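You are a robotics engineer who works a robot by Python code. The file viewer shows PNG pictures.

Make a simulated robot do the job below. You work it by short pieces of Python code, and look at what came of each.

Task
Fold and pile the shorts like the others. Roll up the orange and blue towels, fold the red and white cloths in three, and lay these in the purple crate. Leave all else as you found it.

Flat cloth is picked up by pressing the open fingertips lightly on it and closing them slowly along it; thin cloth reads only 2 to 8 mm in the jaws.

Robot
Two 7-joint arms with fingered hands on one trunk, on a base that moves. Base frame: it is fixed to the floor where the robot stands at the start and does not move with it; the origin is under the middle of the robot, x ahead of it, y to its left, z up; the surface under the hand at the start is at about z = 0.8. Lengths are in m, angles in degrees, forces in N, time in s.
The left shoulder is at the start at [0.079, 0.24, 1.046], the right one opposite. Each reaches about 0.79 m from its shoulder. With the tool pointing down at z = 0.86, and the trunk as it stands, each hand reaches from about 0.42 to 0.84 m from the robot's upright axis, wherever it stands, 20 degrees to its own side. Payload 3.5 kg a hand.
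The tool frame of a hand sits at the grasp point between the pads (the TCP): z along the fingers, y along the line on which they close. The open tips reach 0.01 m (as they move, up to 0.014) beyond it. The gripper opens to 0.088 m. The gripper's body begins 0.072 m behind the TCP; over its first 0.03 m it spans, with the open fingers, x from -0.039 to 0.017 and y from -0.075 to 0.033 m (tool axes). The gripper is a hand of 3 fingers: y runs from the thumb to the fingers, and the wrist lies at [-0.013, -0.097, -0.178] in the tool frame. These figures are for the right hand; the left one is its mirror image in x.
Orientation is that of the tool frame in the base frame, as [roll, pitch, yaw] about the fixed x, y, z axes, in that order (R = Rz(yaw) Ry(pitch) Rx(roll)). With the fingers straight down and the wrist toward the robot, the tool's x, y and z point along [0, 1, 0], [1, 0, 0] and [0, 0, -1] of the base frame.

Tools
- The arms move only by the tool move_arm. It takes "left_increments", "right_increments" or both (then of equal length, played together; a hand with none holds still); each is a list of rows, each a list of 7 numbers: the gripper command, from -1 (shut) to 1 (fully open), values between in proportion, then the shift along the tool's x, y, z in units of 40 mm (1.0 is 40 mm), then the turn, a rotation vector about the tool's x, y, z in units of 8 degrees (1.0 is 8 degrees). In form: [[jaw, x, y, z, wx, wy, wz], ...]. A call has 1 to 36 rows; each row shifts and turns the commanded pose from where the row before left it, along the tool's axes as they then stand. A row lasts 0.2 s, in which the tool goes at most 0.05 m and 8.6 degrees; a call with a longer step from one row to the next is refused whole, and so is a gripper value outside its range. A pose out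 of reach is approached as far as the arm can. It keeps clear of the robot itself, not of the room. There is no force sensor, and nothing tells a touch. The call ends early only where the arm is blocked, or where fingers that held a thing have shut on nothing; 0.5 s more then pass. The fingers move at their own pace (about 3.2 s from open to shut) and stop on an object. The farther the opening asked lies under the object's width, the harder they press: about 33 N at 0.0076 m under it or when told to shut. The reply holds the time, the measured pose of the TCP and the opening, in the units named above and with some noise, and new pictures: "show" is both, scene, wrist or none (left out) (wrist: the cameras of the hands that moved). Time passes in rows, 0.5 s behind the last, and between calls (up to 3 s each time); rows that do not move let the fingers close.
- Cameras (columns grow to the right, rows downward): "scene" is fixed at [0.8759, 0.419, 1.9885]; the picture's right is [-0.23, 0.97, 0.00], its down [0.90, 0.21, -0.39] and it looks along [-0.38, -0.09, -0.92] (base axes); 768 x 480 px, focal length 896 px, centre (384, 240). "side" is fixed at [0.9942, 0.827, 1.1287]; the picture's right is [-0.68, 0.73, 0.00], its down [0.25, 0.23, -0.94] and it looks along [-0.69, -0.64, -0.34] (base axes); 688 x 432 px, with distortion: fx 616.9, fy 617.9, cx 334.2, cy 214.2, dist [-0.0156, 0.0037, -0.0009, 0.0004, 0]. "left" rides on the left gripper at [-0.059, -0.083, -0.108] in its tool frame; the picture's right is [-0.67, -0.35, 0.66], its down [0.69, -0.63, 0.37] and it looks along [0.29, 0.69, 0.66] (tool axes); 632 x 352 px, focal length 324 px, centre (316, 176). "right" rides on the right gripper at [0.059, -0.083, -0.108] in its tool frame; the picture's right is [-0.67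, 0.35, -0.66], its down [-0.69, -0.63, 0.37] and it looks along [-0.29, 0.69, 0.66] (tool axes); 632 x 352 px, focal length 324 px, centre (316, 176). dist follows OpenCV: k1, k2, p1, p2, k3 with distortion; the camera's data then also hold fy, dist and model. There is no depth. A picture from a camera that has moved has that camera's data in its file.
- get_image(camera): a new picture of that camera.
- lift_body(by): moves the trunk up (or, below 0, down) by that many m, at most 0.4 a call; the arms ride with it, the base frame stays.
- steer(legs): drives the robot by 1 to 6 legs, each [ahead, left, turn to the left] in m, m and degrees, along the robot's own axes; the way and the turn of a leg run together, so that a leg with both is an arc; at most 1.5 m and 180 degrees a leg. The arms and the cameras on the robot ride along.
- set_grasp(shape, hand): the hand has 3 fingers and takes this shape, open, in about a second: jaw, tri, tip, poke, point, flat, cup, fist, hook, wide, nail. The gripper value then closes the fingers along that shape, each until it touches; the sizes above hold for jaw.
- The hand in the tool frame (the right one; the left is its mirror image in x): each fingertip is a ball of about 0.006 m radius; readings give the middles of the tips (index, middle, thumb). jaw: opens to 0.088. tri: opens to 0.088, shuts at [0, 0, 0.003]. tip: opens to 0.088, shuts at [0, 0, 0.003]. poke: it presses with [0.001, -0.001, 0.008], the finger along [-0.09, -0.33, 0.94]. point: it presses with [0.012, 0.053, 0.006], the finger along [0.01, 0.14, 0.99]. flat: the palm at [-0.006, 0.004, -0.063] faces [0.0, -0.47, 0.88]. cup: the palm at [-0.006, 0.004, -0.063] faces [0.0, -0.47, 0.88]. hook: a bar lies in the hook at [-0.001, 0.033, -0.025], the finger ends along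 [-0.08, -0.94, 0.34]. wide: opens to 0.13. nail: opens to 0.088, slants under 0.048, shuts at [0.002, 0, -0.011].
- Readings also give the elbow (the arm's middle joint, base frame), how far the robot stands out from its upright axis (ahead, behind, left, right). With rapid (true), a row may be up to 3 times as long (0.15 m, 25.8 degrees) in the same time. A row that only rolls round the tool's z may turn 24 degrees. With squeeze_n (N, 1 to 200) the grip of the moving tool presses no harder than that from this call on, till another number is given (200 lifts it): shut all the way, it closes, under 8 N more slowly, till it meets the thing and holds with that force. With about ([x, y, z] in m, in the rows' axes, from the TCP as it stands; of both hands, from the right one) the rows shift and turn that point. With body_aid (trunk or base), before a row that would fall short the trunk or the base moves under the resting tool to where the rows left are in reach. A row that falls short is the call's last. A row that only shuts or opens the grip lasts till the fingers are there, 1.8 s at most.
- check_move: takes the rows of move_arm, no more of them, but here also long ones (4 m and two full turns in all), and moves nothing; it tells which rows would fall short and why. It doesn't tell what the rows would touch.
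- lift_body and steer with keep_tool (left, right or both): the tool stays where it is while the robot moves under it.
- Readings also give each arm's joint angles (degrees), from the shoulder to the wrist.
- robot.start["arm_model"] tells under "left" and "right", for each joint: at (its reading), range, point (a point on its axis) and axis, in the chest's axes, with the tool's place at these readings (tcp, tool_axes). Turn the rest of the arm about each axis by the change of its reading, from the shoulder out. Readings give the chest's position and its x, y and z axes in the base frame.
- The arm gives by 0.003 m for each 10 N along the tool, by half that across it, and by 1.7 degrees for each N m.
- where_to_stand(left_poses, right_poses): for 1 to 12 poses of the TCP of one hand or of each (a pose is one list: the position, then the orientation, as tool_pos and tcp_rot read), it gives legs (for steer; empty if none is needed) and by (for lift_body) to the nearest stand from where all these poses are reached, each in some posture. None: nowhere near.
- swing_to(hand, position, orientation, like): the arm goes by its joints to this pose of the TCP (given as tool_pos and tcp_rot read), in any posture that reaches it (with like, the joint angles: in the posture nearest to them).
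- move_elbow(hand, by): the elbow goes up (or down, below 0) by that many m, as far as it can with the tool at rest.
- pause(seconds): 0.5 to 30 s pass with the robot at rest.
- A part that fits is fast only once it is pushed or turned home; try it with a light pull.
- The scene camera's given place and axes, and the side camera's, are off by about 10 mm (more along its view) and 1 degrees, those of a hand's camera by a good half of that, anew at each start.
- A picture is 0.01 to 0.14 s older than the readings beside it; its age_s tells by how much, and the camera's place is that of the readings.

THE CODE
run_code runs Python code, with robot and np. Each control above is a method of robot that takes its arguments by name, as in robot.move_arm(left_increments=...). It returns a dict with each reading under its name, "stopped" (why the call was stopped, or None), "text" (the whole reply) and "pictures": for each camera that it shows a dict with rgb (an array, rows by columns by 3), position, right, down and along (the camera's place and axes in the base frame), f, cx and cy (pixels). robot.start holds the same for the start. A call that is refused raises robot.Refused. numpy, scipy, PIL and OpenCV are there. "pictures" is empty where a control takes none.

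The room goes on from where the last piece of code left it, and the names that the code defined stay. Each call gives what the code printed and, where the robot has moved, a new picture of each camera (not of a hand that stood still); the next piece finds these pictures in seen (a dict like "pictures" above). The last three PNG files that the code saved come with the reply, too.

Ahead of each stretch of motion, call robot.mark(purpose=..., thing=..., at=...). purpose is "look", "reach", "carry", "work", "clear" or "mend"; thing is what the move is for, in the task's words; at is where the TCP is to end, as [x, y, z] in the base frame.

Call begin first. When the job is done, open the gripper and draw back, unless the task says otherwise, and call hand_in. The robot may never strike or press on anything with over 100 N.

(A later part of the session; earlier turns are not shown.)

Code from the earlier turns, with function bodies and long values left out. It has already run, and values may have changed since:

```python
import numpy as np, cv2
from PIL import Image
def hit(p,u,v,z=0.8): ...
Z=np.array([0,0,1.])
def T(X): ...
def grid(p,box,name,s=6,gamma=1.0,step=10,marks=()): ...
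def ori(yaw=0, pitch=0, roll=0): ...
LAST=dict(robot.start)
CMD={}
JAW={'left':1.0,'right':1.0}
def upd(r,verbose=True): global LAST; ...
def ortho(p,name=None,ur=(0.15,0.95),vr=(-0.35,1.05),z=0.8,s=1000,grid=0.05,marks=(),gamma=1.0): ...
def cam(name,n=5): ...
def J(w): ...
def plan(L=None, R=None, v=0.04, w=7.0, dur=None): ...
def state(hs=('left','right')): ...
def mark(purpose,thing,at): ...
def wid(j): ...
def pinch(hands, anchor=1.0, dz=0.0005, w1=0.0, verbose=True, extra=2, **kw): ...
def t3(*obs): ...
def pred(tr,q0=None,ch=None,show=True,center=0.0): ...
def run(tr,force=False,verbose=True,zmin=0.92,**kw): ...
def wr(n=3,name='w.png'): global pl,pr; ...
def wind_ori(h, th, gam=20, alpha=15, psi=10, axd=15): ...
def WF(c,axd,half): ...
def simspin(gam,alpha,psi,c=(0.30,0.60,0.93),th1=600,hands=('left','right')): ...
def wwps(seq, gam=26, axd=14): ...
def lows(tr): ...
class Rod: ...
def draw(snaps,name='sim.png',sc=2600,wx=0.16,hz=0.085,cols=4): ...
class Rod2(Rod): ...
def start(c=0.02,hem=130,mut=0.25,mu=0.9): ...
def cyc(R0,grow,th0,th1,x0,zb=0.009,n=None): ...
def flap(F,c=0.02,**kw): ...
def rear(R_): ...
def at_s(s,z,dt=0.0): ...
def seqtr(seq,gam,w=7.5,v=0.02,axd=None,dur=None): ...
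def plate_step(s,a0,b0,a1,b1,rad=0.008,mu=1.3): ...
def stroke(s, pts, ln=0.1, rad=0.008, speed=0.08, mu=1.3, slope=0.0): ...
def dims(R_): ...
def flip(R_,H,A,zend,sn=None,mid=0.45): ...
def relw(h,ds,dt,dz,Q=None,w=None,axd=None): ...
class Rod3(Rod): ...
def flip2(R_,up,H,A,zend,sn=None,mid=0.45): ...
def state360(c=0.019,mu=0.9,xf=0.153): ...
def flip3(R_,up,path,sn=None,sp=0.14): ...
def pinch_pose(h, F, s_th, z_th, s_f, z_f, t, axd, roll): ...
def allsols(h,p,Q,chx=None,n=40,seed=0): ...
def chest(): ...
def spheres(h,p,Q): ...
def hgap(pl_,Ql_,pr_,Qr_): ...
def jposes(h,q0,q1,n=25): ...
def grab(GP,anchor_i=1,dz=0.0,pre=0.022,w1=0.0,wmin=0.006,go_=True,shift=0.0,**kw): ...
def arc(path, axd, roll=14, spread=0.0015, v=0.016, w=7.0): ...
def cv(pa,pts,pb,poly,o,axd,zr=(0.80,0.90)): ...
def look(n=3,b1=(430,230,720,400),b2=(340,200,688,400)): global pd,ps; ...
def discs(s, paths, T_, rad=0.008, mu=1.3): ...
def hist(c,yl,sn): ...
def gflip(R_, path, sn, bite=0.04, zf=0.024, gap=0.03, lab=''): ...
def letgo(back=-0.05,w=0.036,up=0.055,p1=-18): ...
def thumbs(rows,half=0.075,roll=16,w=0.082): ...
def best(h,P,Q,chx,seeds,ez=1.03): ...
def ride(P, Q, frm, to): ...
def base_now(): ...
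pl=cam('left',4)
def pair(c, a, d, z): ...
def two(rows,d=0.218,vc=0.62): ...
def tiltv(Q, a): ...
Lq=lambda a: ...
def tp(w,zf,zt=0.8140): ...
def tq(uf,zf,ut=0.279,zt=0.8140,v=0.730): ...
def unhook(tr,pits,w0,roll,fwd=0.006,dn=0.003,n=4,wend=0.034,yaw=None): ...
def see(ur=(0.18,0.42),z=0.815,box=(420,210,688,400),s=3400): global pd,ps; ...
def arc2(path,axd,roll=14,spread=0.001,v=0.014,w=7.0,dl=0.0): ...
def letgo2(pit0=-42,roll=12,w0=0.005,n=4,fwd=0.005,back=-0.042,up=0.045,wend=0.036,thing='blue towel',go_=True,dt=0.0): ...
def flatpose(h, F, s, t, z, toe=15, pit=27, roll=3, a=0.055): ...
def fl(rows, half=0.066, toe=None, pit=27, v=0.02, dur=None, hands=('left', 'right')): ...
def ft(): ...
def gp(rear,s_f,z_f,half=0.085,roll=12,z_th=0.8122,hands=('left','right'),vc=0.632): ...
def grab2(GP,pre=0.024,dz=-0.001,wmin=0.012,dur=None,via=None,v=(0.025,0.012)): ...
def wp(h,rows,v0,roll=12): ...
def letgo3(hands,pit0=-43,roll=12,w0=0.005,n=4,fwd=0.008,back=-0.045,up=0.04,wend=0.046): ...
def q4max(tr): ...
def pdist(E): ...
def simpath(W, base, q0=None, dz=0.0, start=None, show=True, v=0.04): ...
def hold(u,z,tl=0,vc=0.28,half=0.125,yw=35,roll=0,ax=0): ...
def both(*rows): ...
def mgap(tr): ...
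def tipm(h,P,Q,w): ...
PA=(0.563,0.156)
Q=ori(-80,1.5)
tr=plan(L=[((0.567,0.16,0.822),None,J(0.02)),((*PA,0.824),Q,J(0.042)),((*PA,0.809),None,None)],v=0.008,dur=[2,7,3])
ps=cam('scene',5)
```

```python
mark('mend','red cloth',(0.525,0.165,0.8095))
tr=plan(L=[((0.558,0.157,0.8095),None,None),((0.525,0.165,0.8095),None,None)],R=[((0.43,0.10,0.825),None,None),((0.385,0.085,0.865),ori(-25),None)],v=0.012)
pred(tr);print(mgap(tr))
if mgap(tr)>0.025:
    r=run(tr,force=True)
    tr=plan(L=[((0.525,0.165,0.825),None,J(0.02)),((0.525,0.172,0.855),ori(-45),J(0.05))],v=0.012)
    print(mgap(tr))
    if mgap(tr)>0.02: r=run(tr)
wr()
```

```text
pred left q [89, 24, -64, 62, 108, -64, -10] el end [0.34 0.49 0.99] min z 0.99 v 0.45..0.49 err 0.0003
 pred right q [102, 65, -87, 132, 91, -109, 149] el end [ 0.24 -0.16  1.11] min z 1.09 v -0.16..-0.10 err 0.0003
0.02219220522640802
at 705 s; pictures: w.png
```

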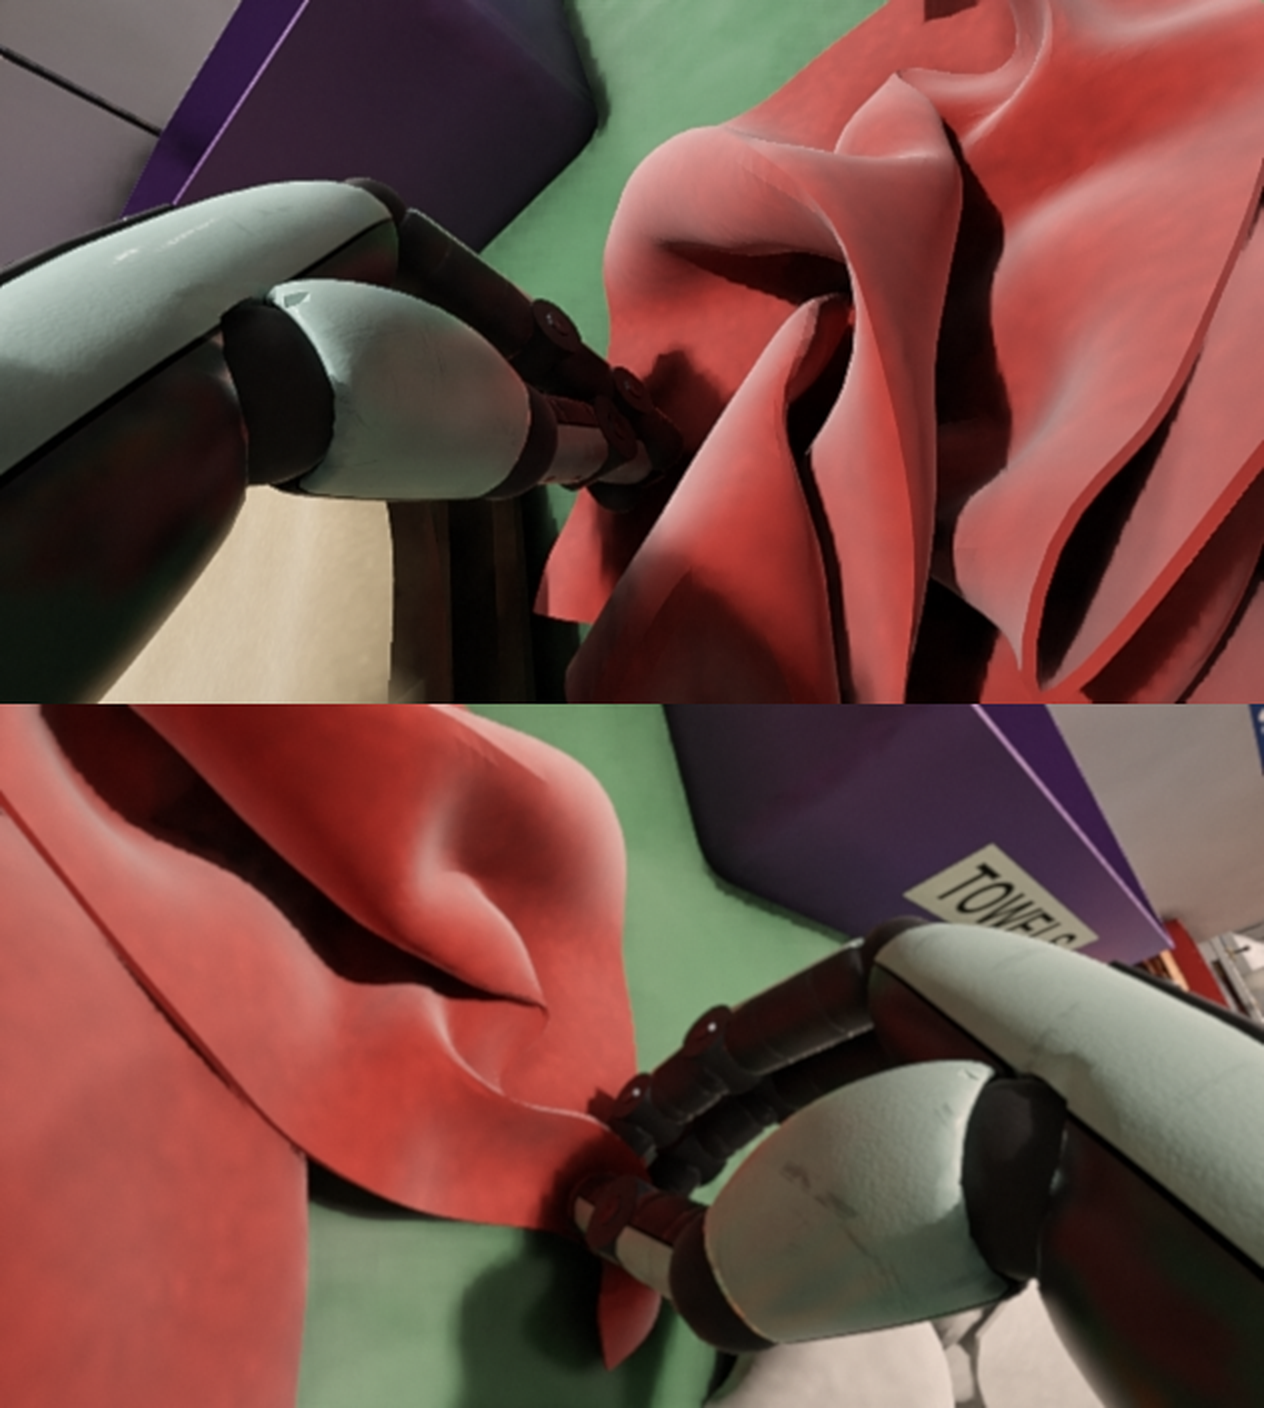

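```python
tr=plan(L=[((0.559,0.158,0.8095),None,None),((0.525,0.168,0.8095),None,None)],R=[((0.427,0.098,0.825),None,None),((0.385,0.08,0.865),ori(-25),None)],v=0.012)
print([round(hgap(a[0],a[1],b[0],b[1]),3) for a,b in zip(tr['left'],tr['right'])])
r=run(tr,force=True)
tr=plan(L=[((0.525,0.168,0.825),None,J(0.02)),((0.528,0.176,0.858),ori(-40),J(0.05))],v=0.012)
print(mgap(tr))
if mgap(tr)>0.02: r=run(tr)
wr()
```

```text
[np.float64(0.024), np.float64(0.029), np.float64(0.036), np.float64(0.046), np.float64(0.057), np.float64(0.07), np.float64(0.08), np.float64(0.088), np.float64(0.091)]
t 709.0 base [-0.0823  0.2832] -12.9 chest [-0.0293  0.2779  1.0579]
  left [0.5247 0.1682 0.8104] err mm [-0.3  0.2  0.9] 0.1 deg w 0.0 tipz [0.8005 0.8011 0.8025] q [89, 25, -63, 64, 108, -64, -9] el [0.34 0.5  1.  ]
  right [0.385  0.0799 0.8666] err mm [-0.  -0.1  1.6] 0.2 deg w 0.0064 tipz [0.8573 0.8591 0.8603] q [103, 67, -87, 134, 91, -109, 149] el [ 0.23 -0.16  1.12]
0.033988143421543396
t 711.4 base [-0.0823  0.2832] -12.9 chest [-0.0294  0.2779  1.0585]
  left [0.5271 0.1762 0.858 ] err mm [-0.9  0.2  0. ] 0.1 deg w 0.0496 tipz [0.8495 0.8489 0.8493] q [99, 32, -76, 81, 84, -66, 60] el [0.35 0.52 1.06]
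at 711 s; pictures: scene, right, left, side, w.png
```

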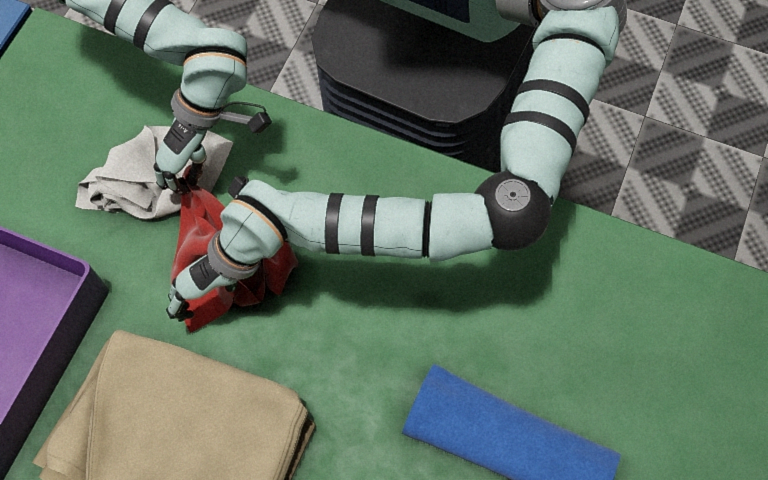

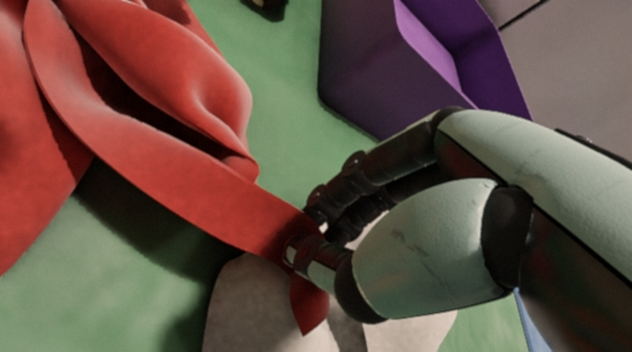

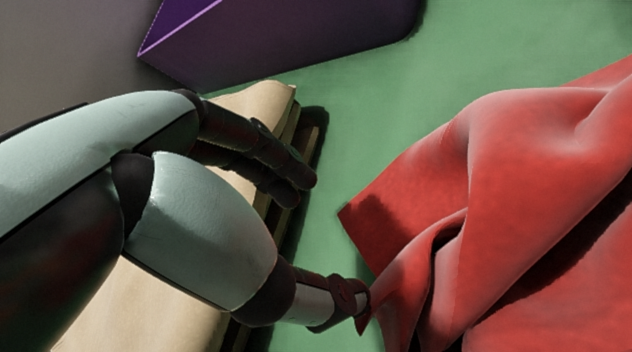

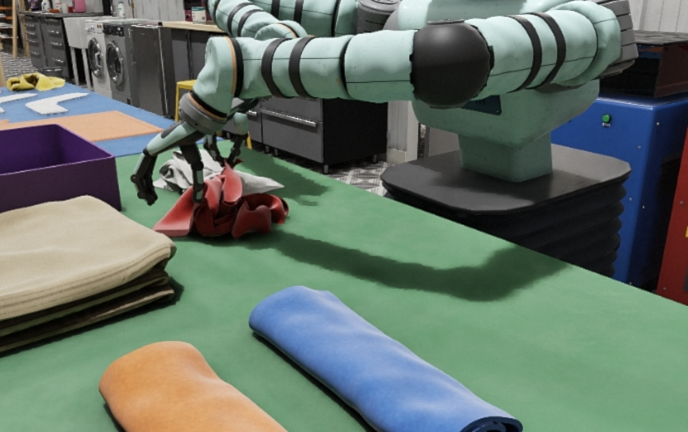

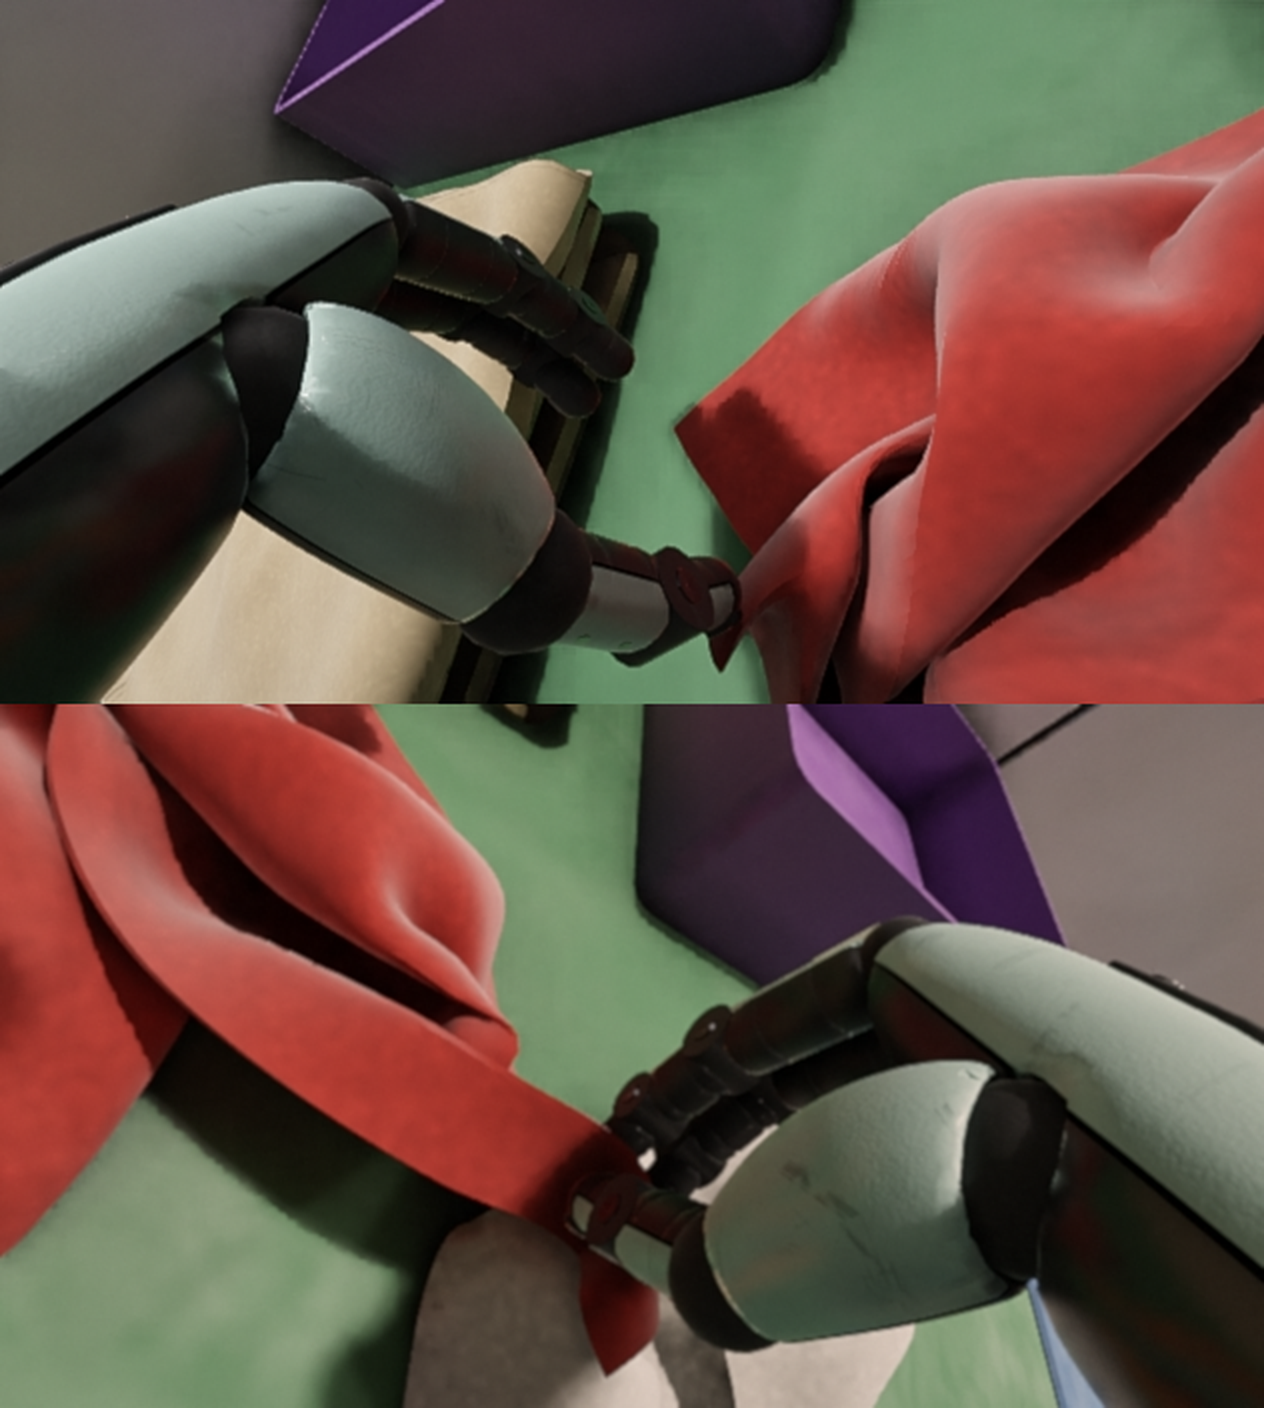

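```python
ps=cam('scene',5);pd=cam('side',7)
a=ortho(pl,None,(0.48,0.60),(0.10,0.22),0.804,5000,grid=0.01,gamma=0.6)
b=ortho(ps,None,(0.48,0.60),(0.10,0.22),0.804,5000,grid=0.01,gamma=0.6)
I=Image.new('RGB',(1210,600));I.paste(a,(0,0));I.paste(b,(610,0));I.save('a.png')
grid(pd,(130,150,290,255),'b.png',s=7.5,gamma=0.6,step=10)
t3((pl,337,214),(ps,188,333),(pd,153,230))
print(T(hit(pl,337,214,0.803)),T(hit(pl,376,277,0.803)))
```

```text
[0.5638 0.1597 0.8083] [[-2.7, -0.0], [3.1, -5.0], [-4.6, 2.2]]
[0.5663 0.1585 0.803 ] [0.5271 0.1885 0.803 ]
at 711 s; pictures: a.png, b.png
```

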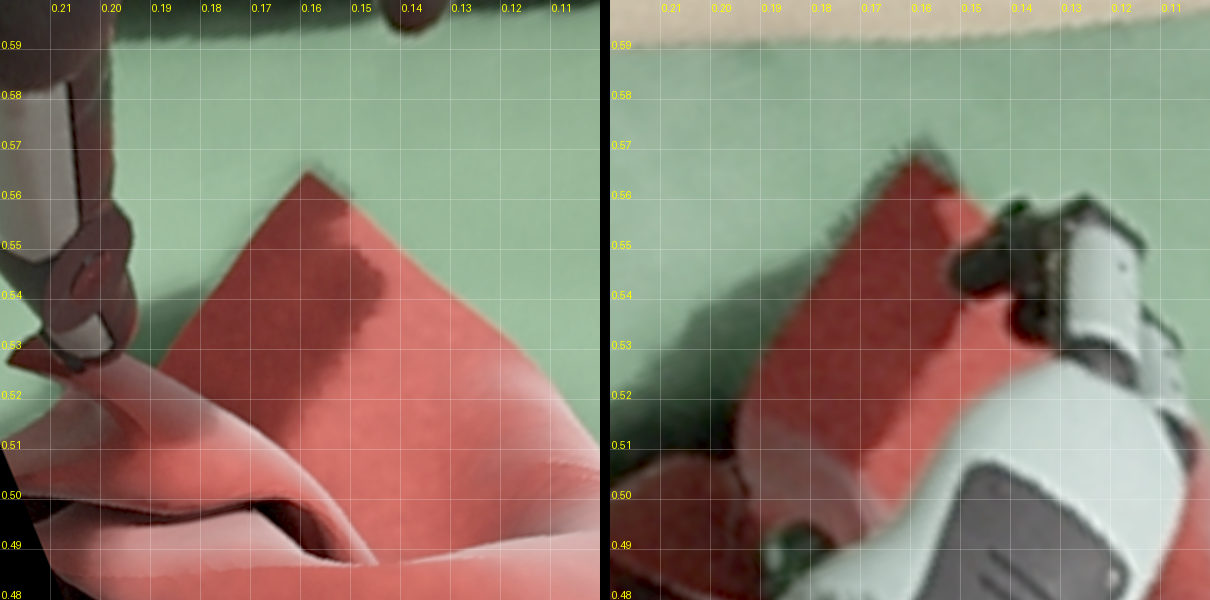

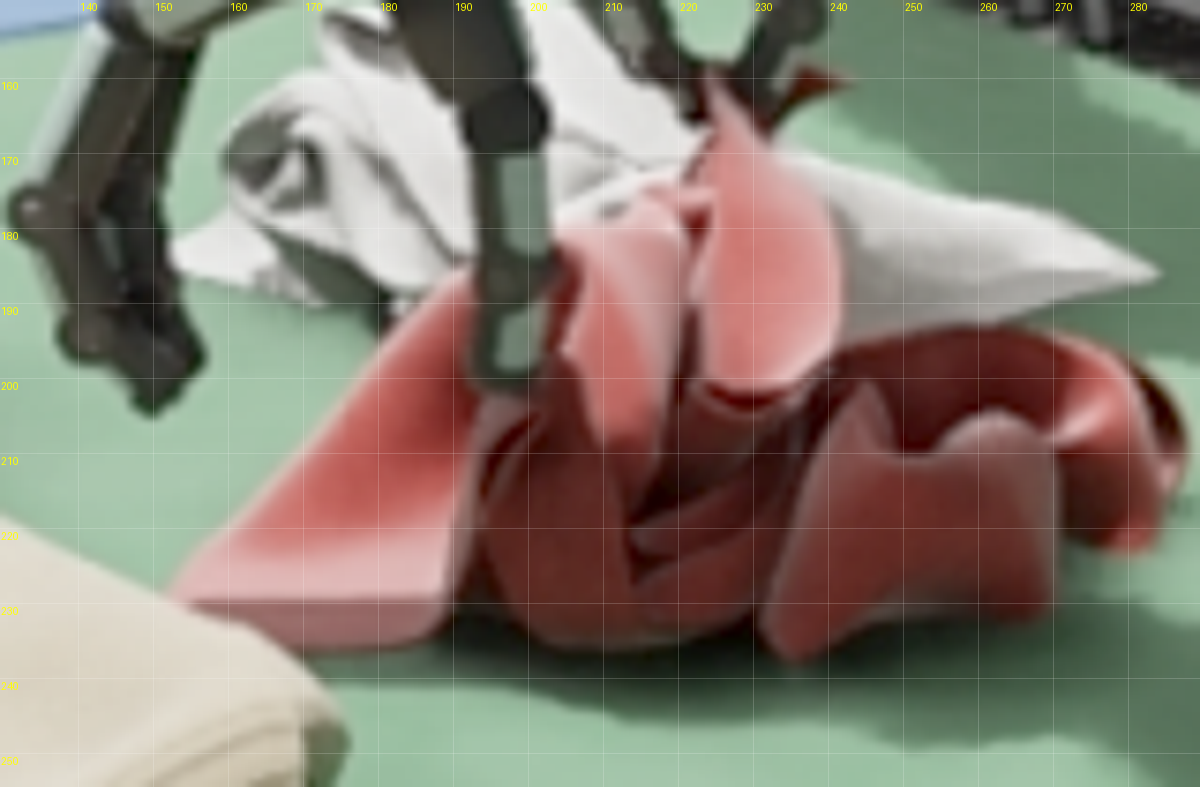

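```python
PA=(0.5285,0.1655);Q=ori(-38,1.0)
mark('reach','red cloth',(*PA,0.81))
tr=plan(L=[((PA[0]+0.004,PA[1]-0.003,0.835),Q,J(0.040)),((*PA,0.8098),None,None)],v=[0.012,0.008])
print(mgap(tr))
r=run(tr,force=True)
wr(name='a.png')
def slowpinch(hands,w1=0.0,step=0.0035,anchor=0,hold=2,dz=0,**kw):
    n=int(np.ceil(max(wid(JAW[h])-w1 for h in hands)/step));tr={}
    for h in hands:
        p,Q=CMD[h];w0=wid(JAW[h]);y=Q[:,1].copy();y[2]=0;x=[]
        for k in range(1,n+1):
            w=w0+(w1-w0)*k/n;x.append((p-anchor*y*(w0-w)/2*0.95+Z*dz*k/n,Q,J(w)))
        tr[h]=x+[x[-1]]*hold
    return run(tr,force=True,**kw)
r=slowpinch(('left',),w1=0.018,hold=0)
wr()
```

```text
0.03483435951192307
t 713.3 base [-0.0823  0.2832] -12.9 chest [-0.0302  0.2778  1.0587]
  left [0.5281 0.1653 0.8114] err mm [-0.4 -0.2  1.6] 0.3 deg w 0.04 tipz [0.8029 0.8028 0.8033] q [95, 28, -77, 77, 76, -63, 63] el [0.35 0.5  1.03]
t 716.1 base [-0.0823  0.2832] -12.9 chest [-0.0297  0.2777  1.0586]
  left [0.5279 0.1651 0.8103] err mm [-0.6 -0.4  0.5] 0.2 deg w 0.0128 tipz [0.8025 0.803  0.804 ] q [95, 28, -77, 78, 75, -63, 63] el [0.35 0.5  1.03]
at 716 s; pictures: scene, left, side, a.png, w.png
```

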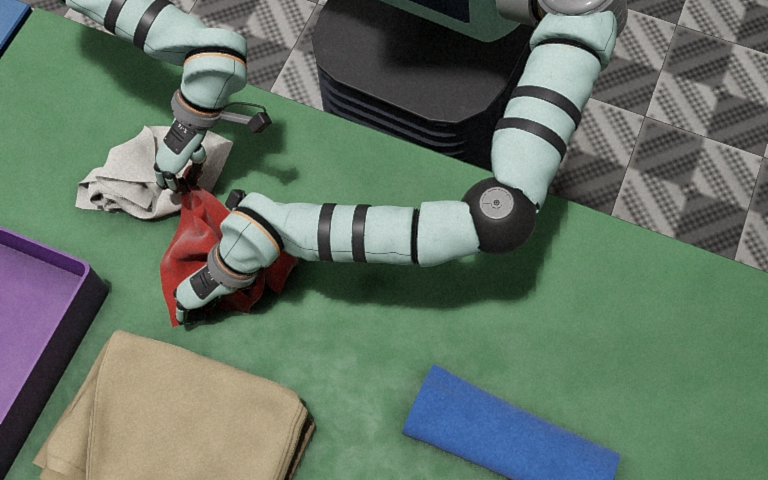

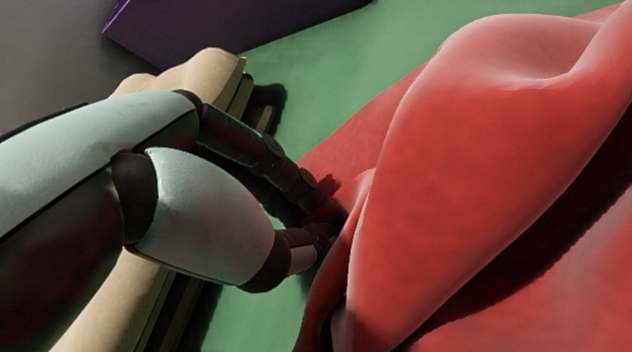

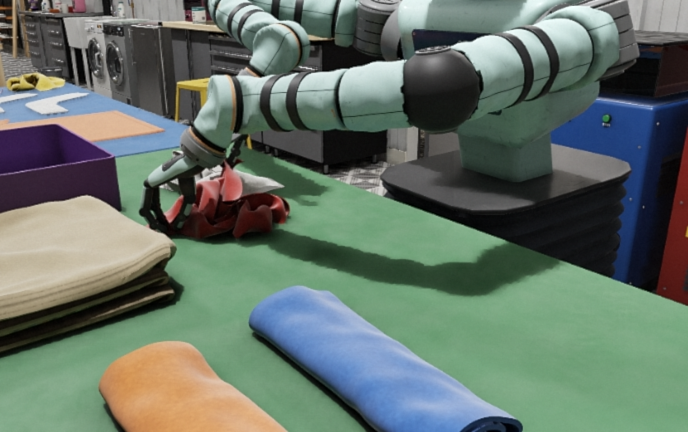

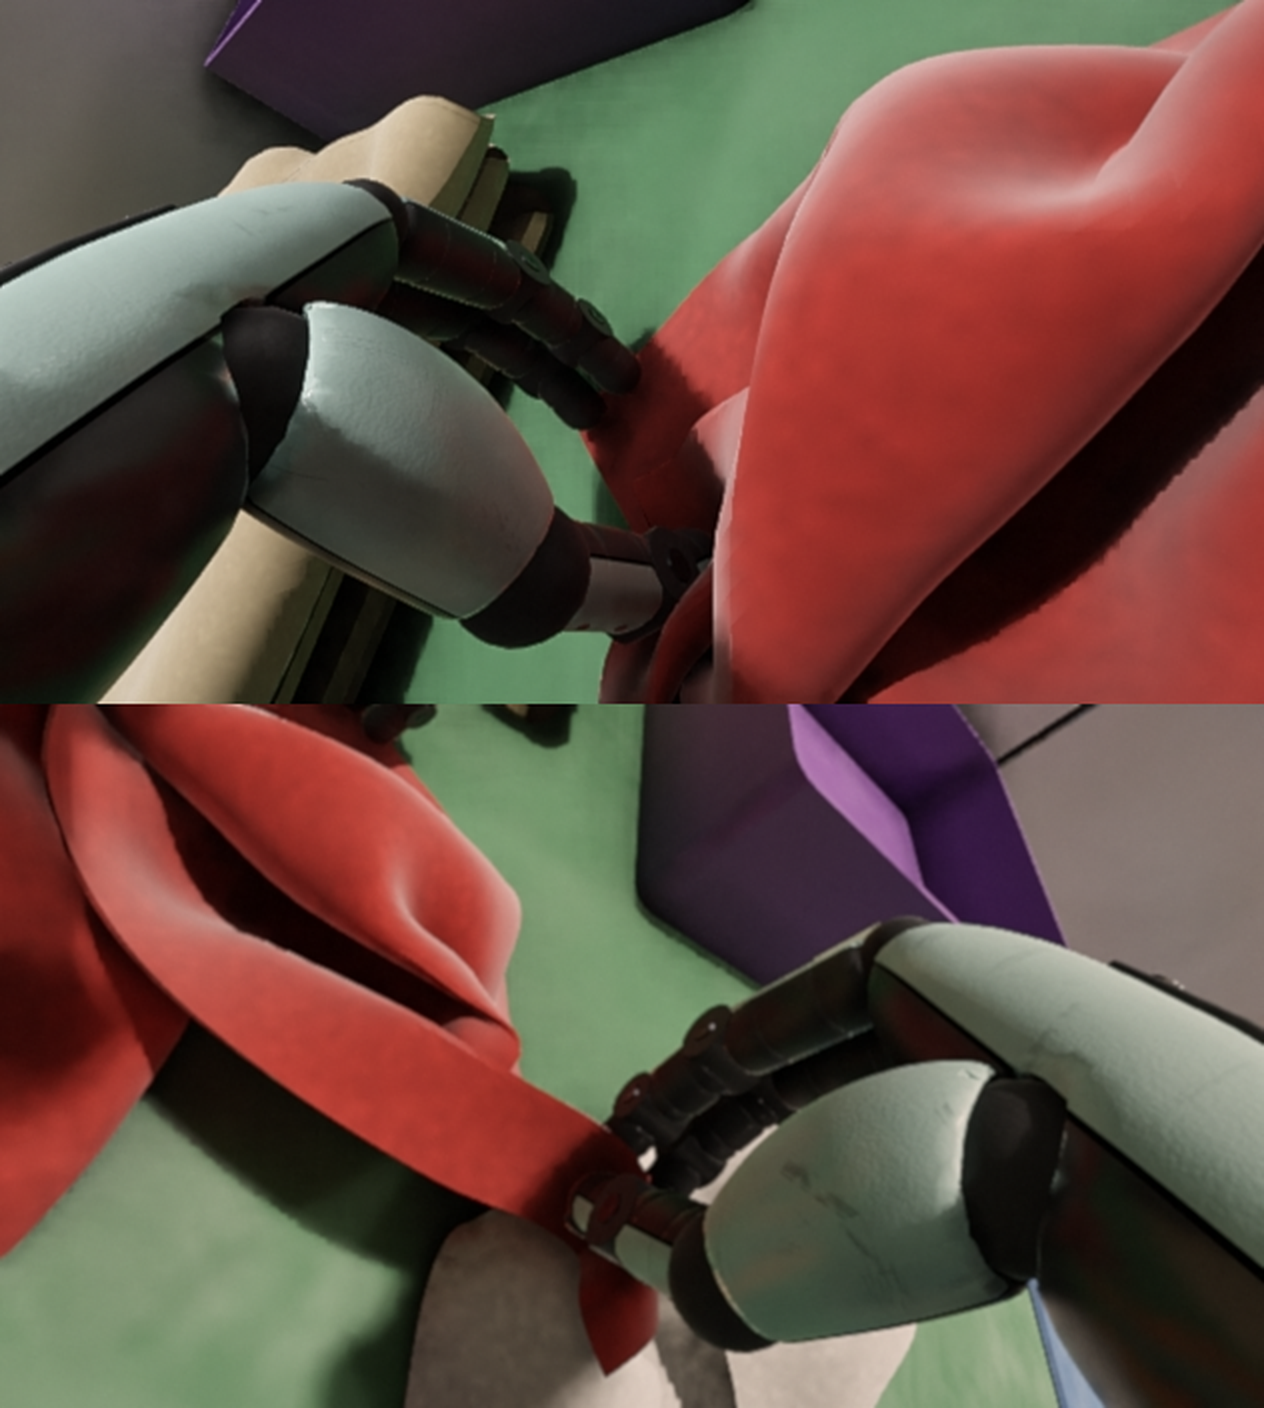

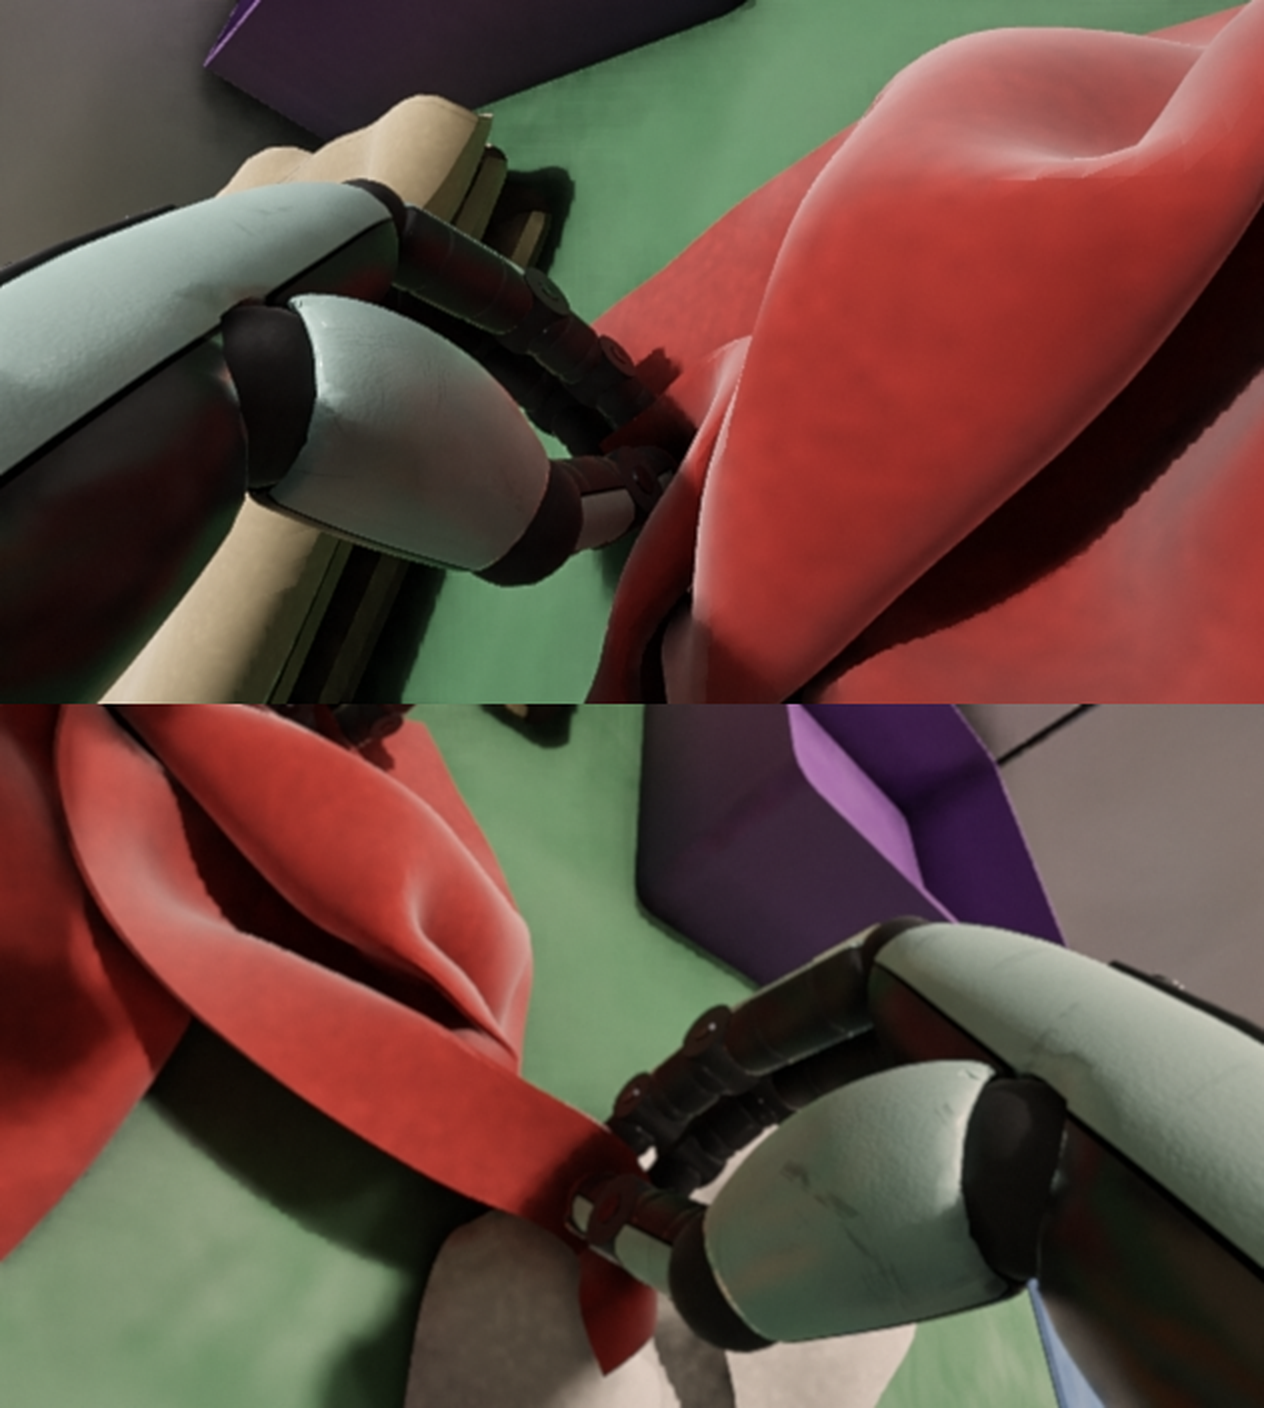

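```python
grid(pl,(270,170,370,270),'a.png',s=9,gamma=0.45,step=10)
r=slowpinch(('left',),w1=0.0,hold=2,dz=-0.0006,squeeze_n=22)
print(LAST['left_fingertips'])
pl=cam('left',5);grid(pl,(270,170,370,270),'b.png',s=9,gamma=0.45,step=10)
```

```text
t 718.4 base [-0.0823  0.2832] -12.9 chest [-0.0301  0.2778  1.0586]
  left [0.5277 0.1648 0.8106] err mm [-0.8 -0.7  1.4] 0.3 deg w 0.0026 tipz [0.8027 0.8039 0.8053] q [95, 28, -77, 78, 75, -63, 63] el [0.35 0.5  1.03]
[[-0.0045, 0.0066, 0.002], [0.0087, 0.004, 0.0007], [0.0018, 0.0009, -0.0007]]
at 719 s; pictures: scene, left, side, a.png, b.png
```

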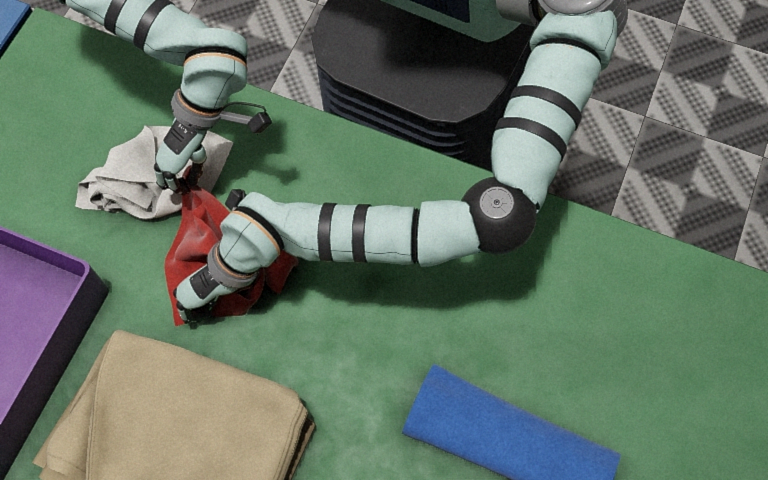

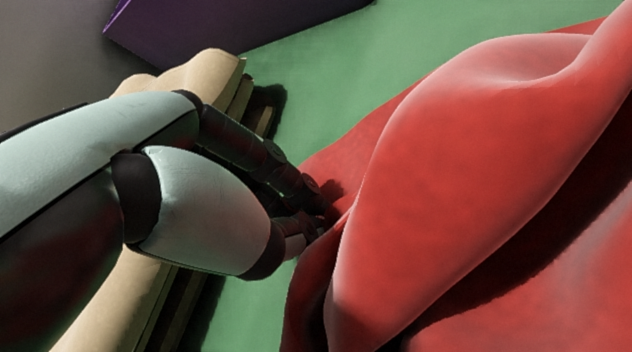

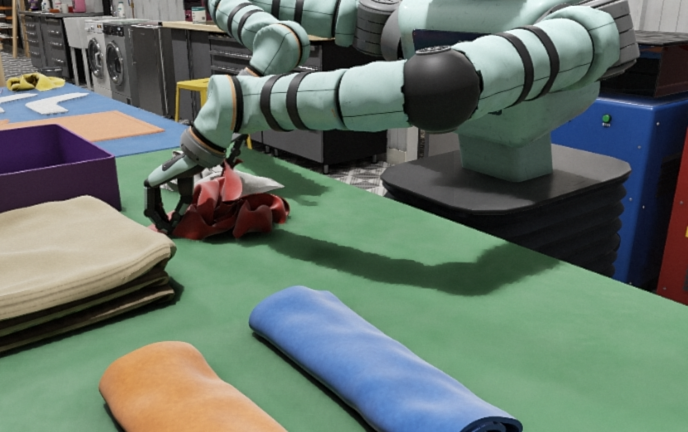

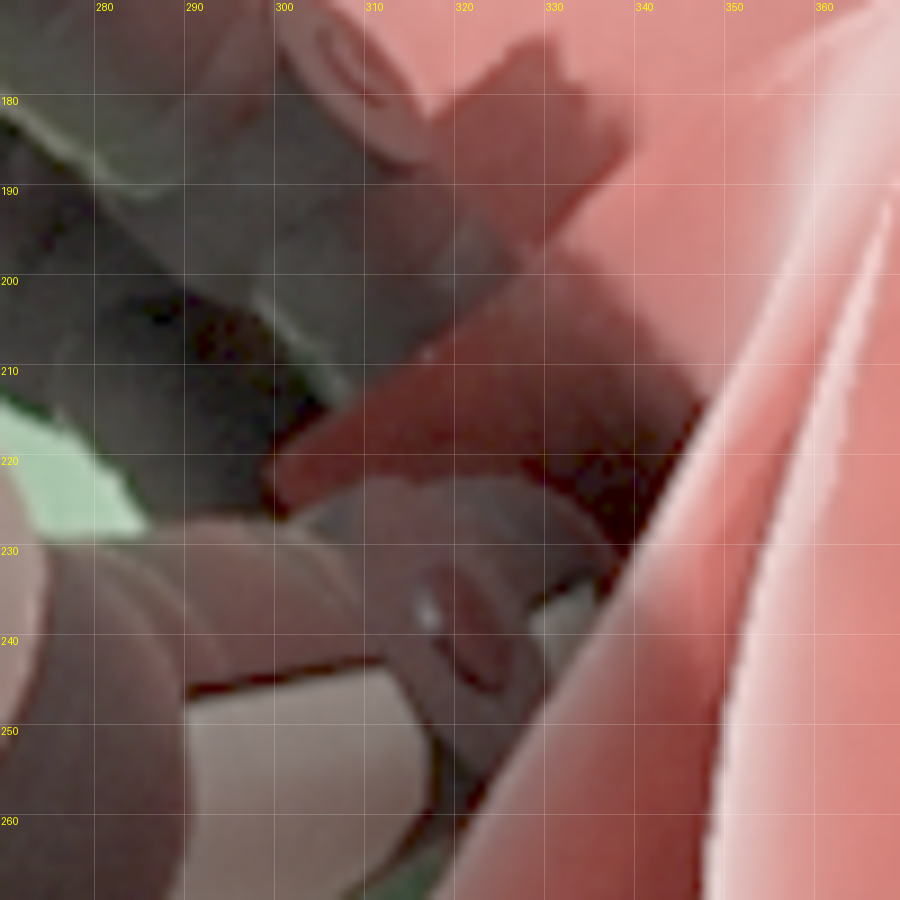

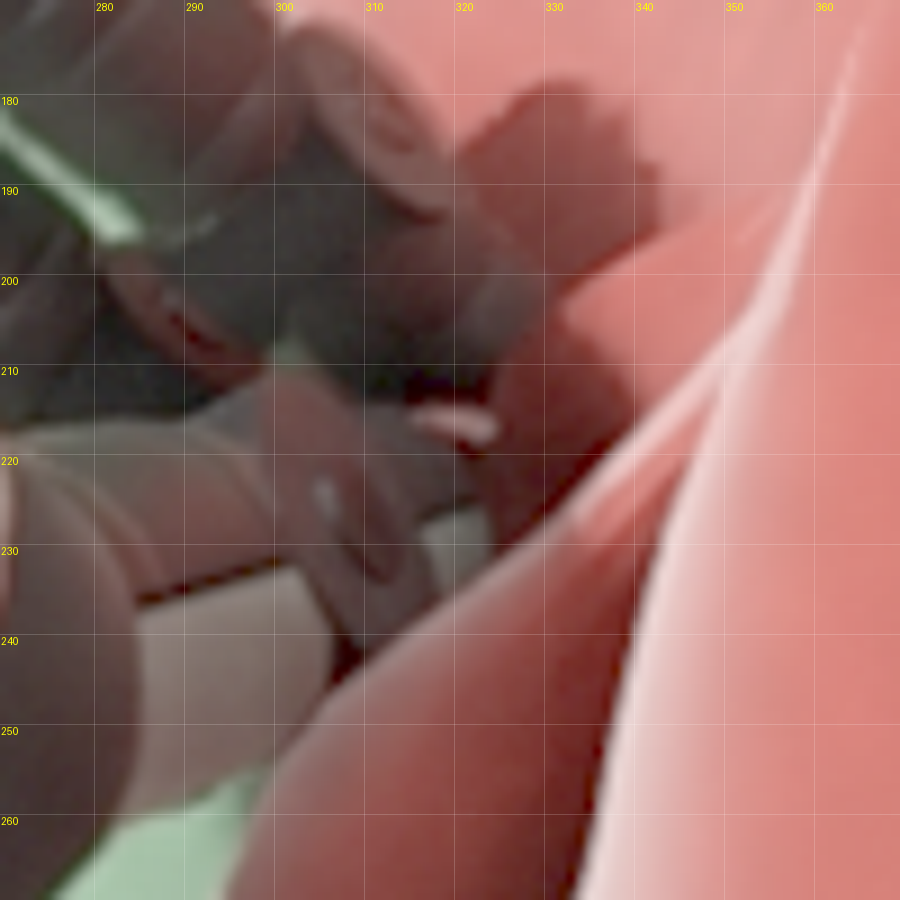

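```python
mark('work','red cloth',(0.47,0.19,1.13))
W=dict(L=[((0.528,0.17,0.84),None,None),((0.52,0.23,0.95),ori(-25),None),((0.48,0.37,1.13),ori(0,8),None)],R=[((0.388,0.085,0.88),None,None),((0.41,0.11,0.96),ori(0),None),((0.47,0.17,1.13),tiltv(ori(35),8),None)])
tr=plan(**W,v=[0.012,0.025,0.03]);pred(tr);print(mgap(tr),q4max(tr))
if mgap(tr)>0.025: r=run(tr)
wr()
```

```text
pred left q [129, 67, -76, 106, 113, -105, 106] el end [0.26 0.65 1.23] min z 1.03 v 0.50..0.65 err 0.0003
 pred right q [115, 60, -57, 97, 115, -91, 54] el end [ 0.24 -0.12  1.18] min z 1.12 v -0.17..-0.12 err 0.0002
0.03507247922778764 {'left': np.float64(106.2), 'right': np.float64(132.5)}
t 723.4 base [-0.0823  0.2832] -12.9 chest [-0.0296  0.2787  1.0586]
  left [0.4798 0.3703 1.1292] err mm [-0.2  0.3 -0.8] 0.3 deg w 0.0016 tipz [1.1221 1.123  1.1249] q [130, 67, -76, 107, 114, -105, 106] el [0.26 0.65 1.23]
  right [0.4699 0.1716 1.1307] err mm [-0.1  1.6  0.7] 0.4 deg w 0.0035 tipz [1.1213 1.1244 1.1227] q [115, 60, -57, 98, 116, -92, 55] el [ 0.24 -0.12  1.18]
at 724 s; pictures: scene, right, left, side, w.png
```

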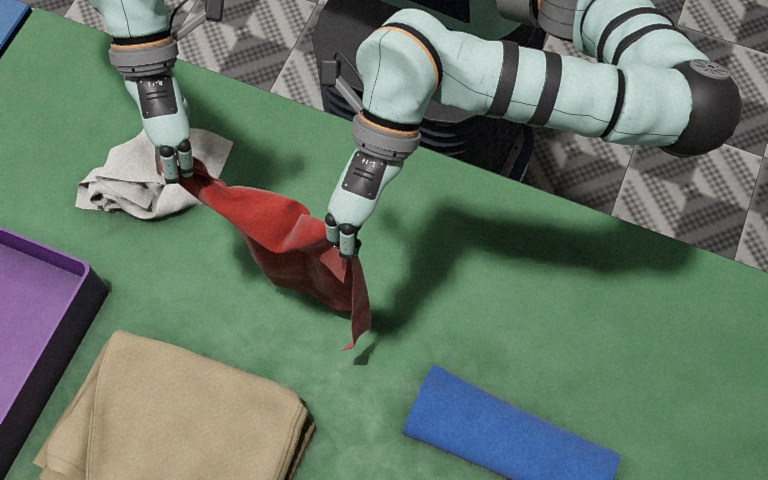

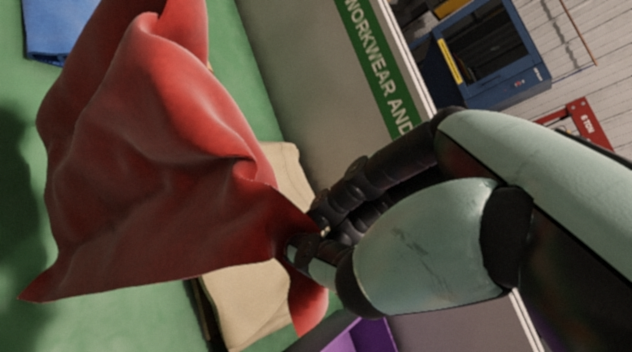

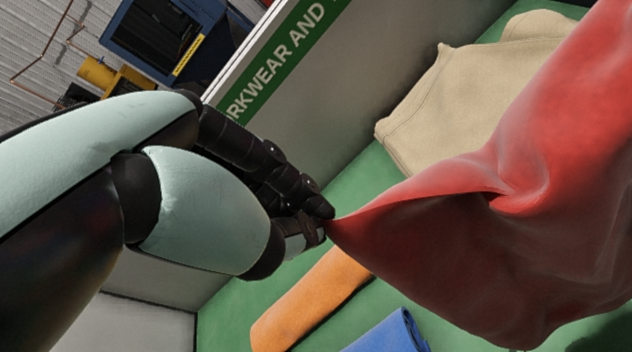

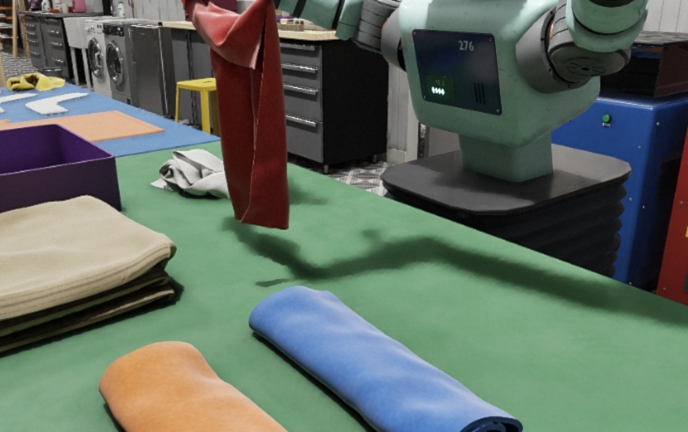

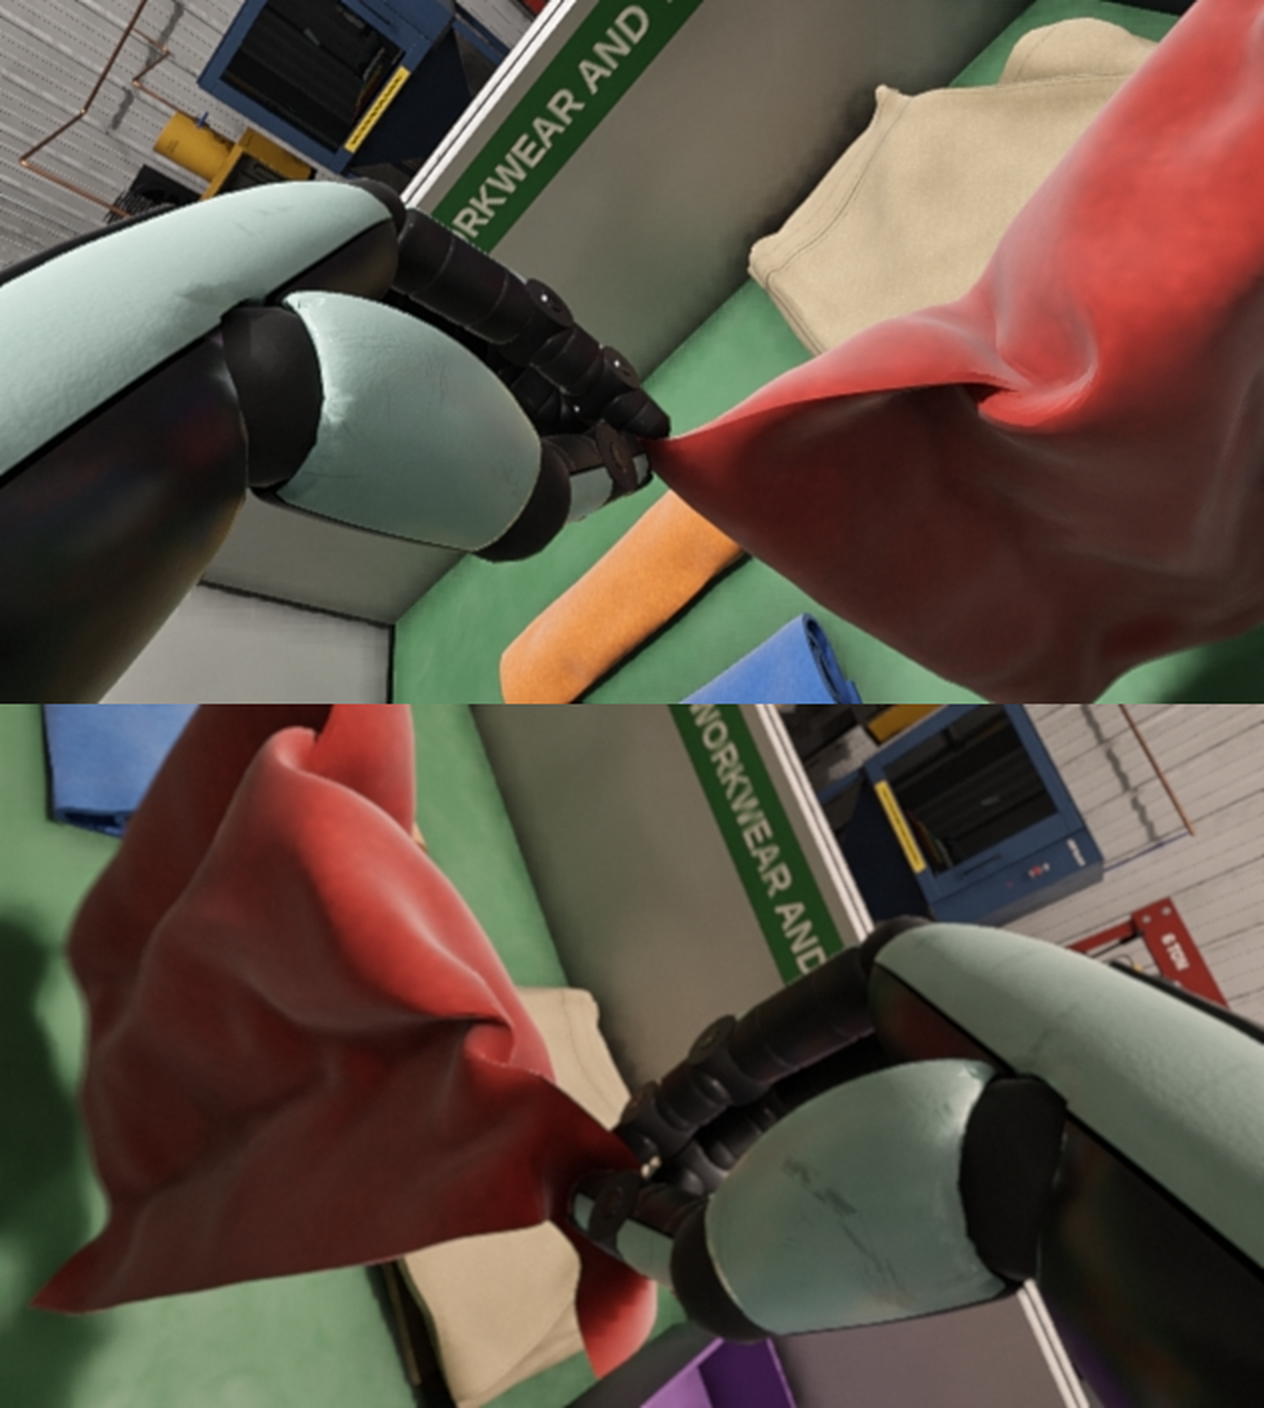

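```python
ps=cam('scene',7);pd=cam('side',7)
grid(ps,(140,130,400,380),'a.png',s=4.6,gamma=0.6,step=10)
grid(pd,(150,0,340,260),'b.png',s=4.4,gamma=0.55,step=10)
r=robot.pause(seconds=0.5);upd(r,False);state()
```

```text
t 726.2 base [-0.0823  0.2832] -12.9 chest [-0.0297  0.2786  1.0586]
  left [0.4797 0.3702 1.1292] err mm [-0.3  0.2 -0.8] 0.3 deg w 0.0016 tipz [1.1221 1.123  1.1249] q [130, 67, -76, 107, 114, -105, 106] el [0.26 0.65 1.23]
  right [0.4699 0.1716 1.1307] err mm [-0.1  1.6  0.7] 0.4 deg w 0.0035 tipz [1.1213 1.1244 1.1227] q [115, 60, -57, 98, 116, -92, 55] el [ 0.24 -0.12  1.18]
at 726 s; pictures: scene, side, a.png, b.png
```

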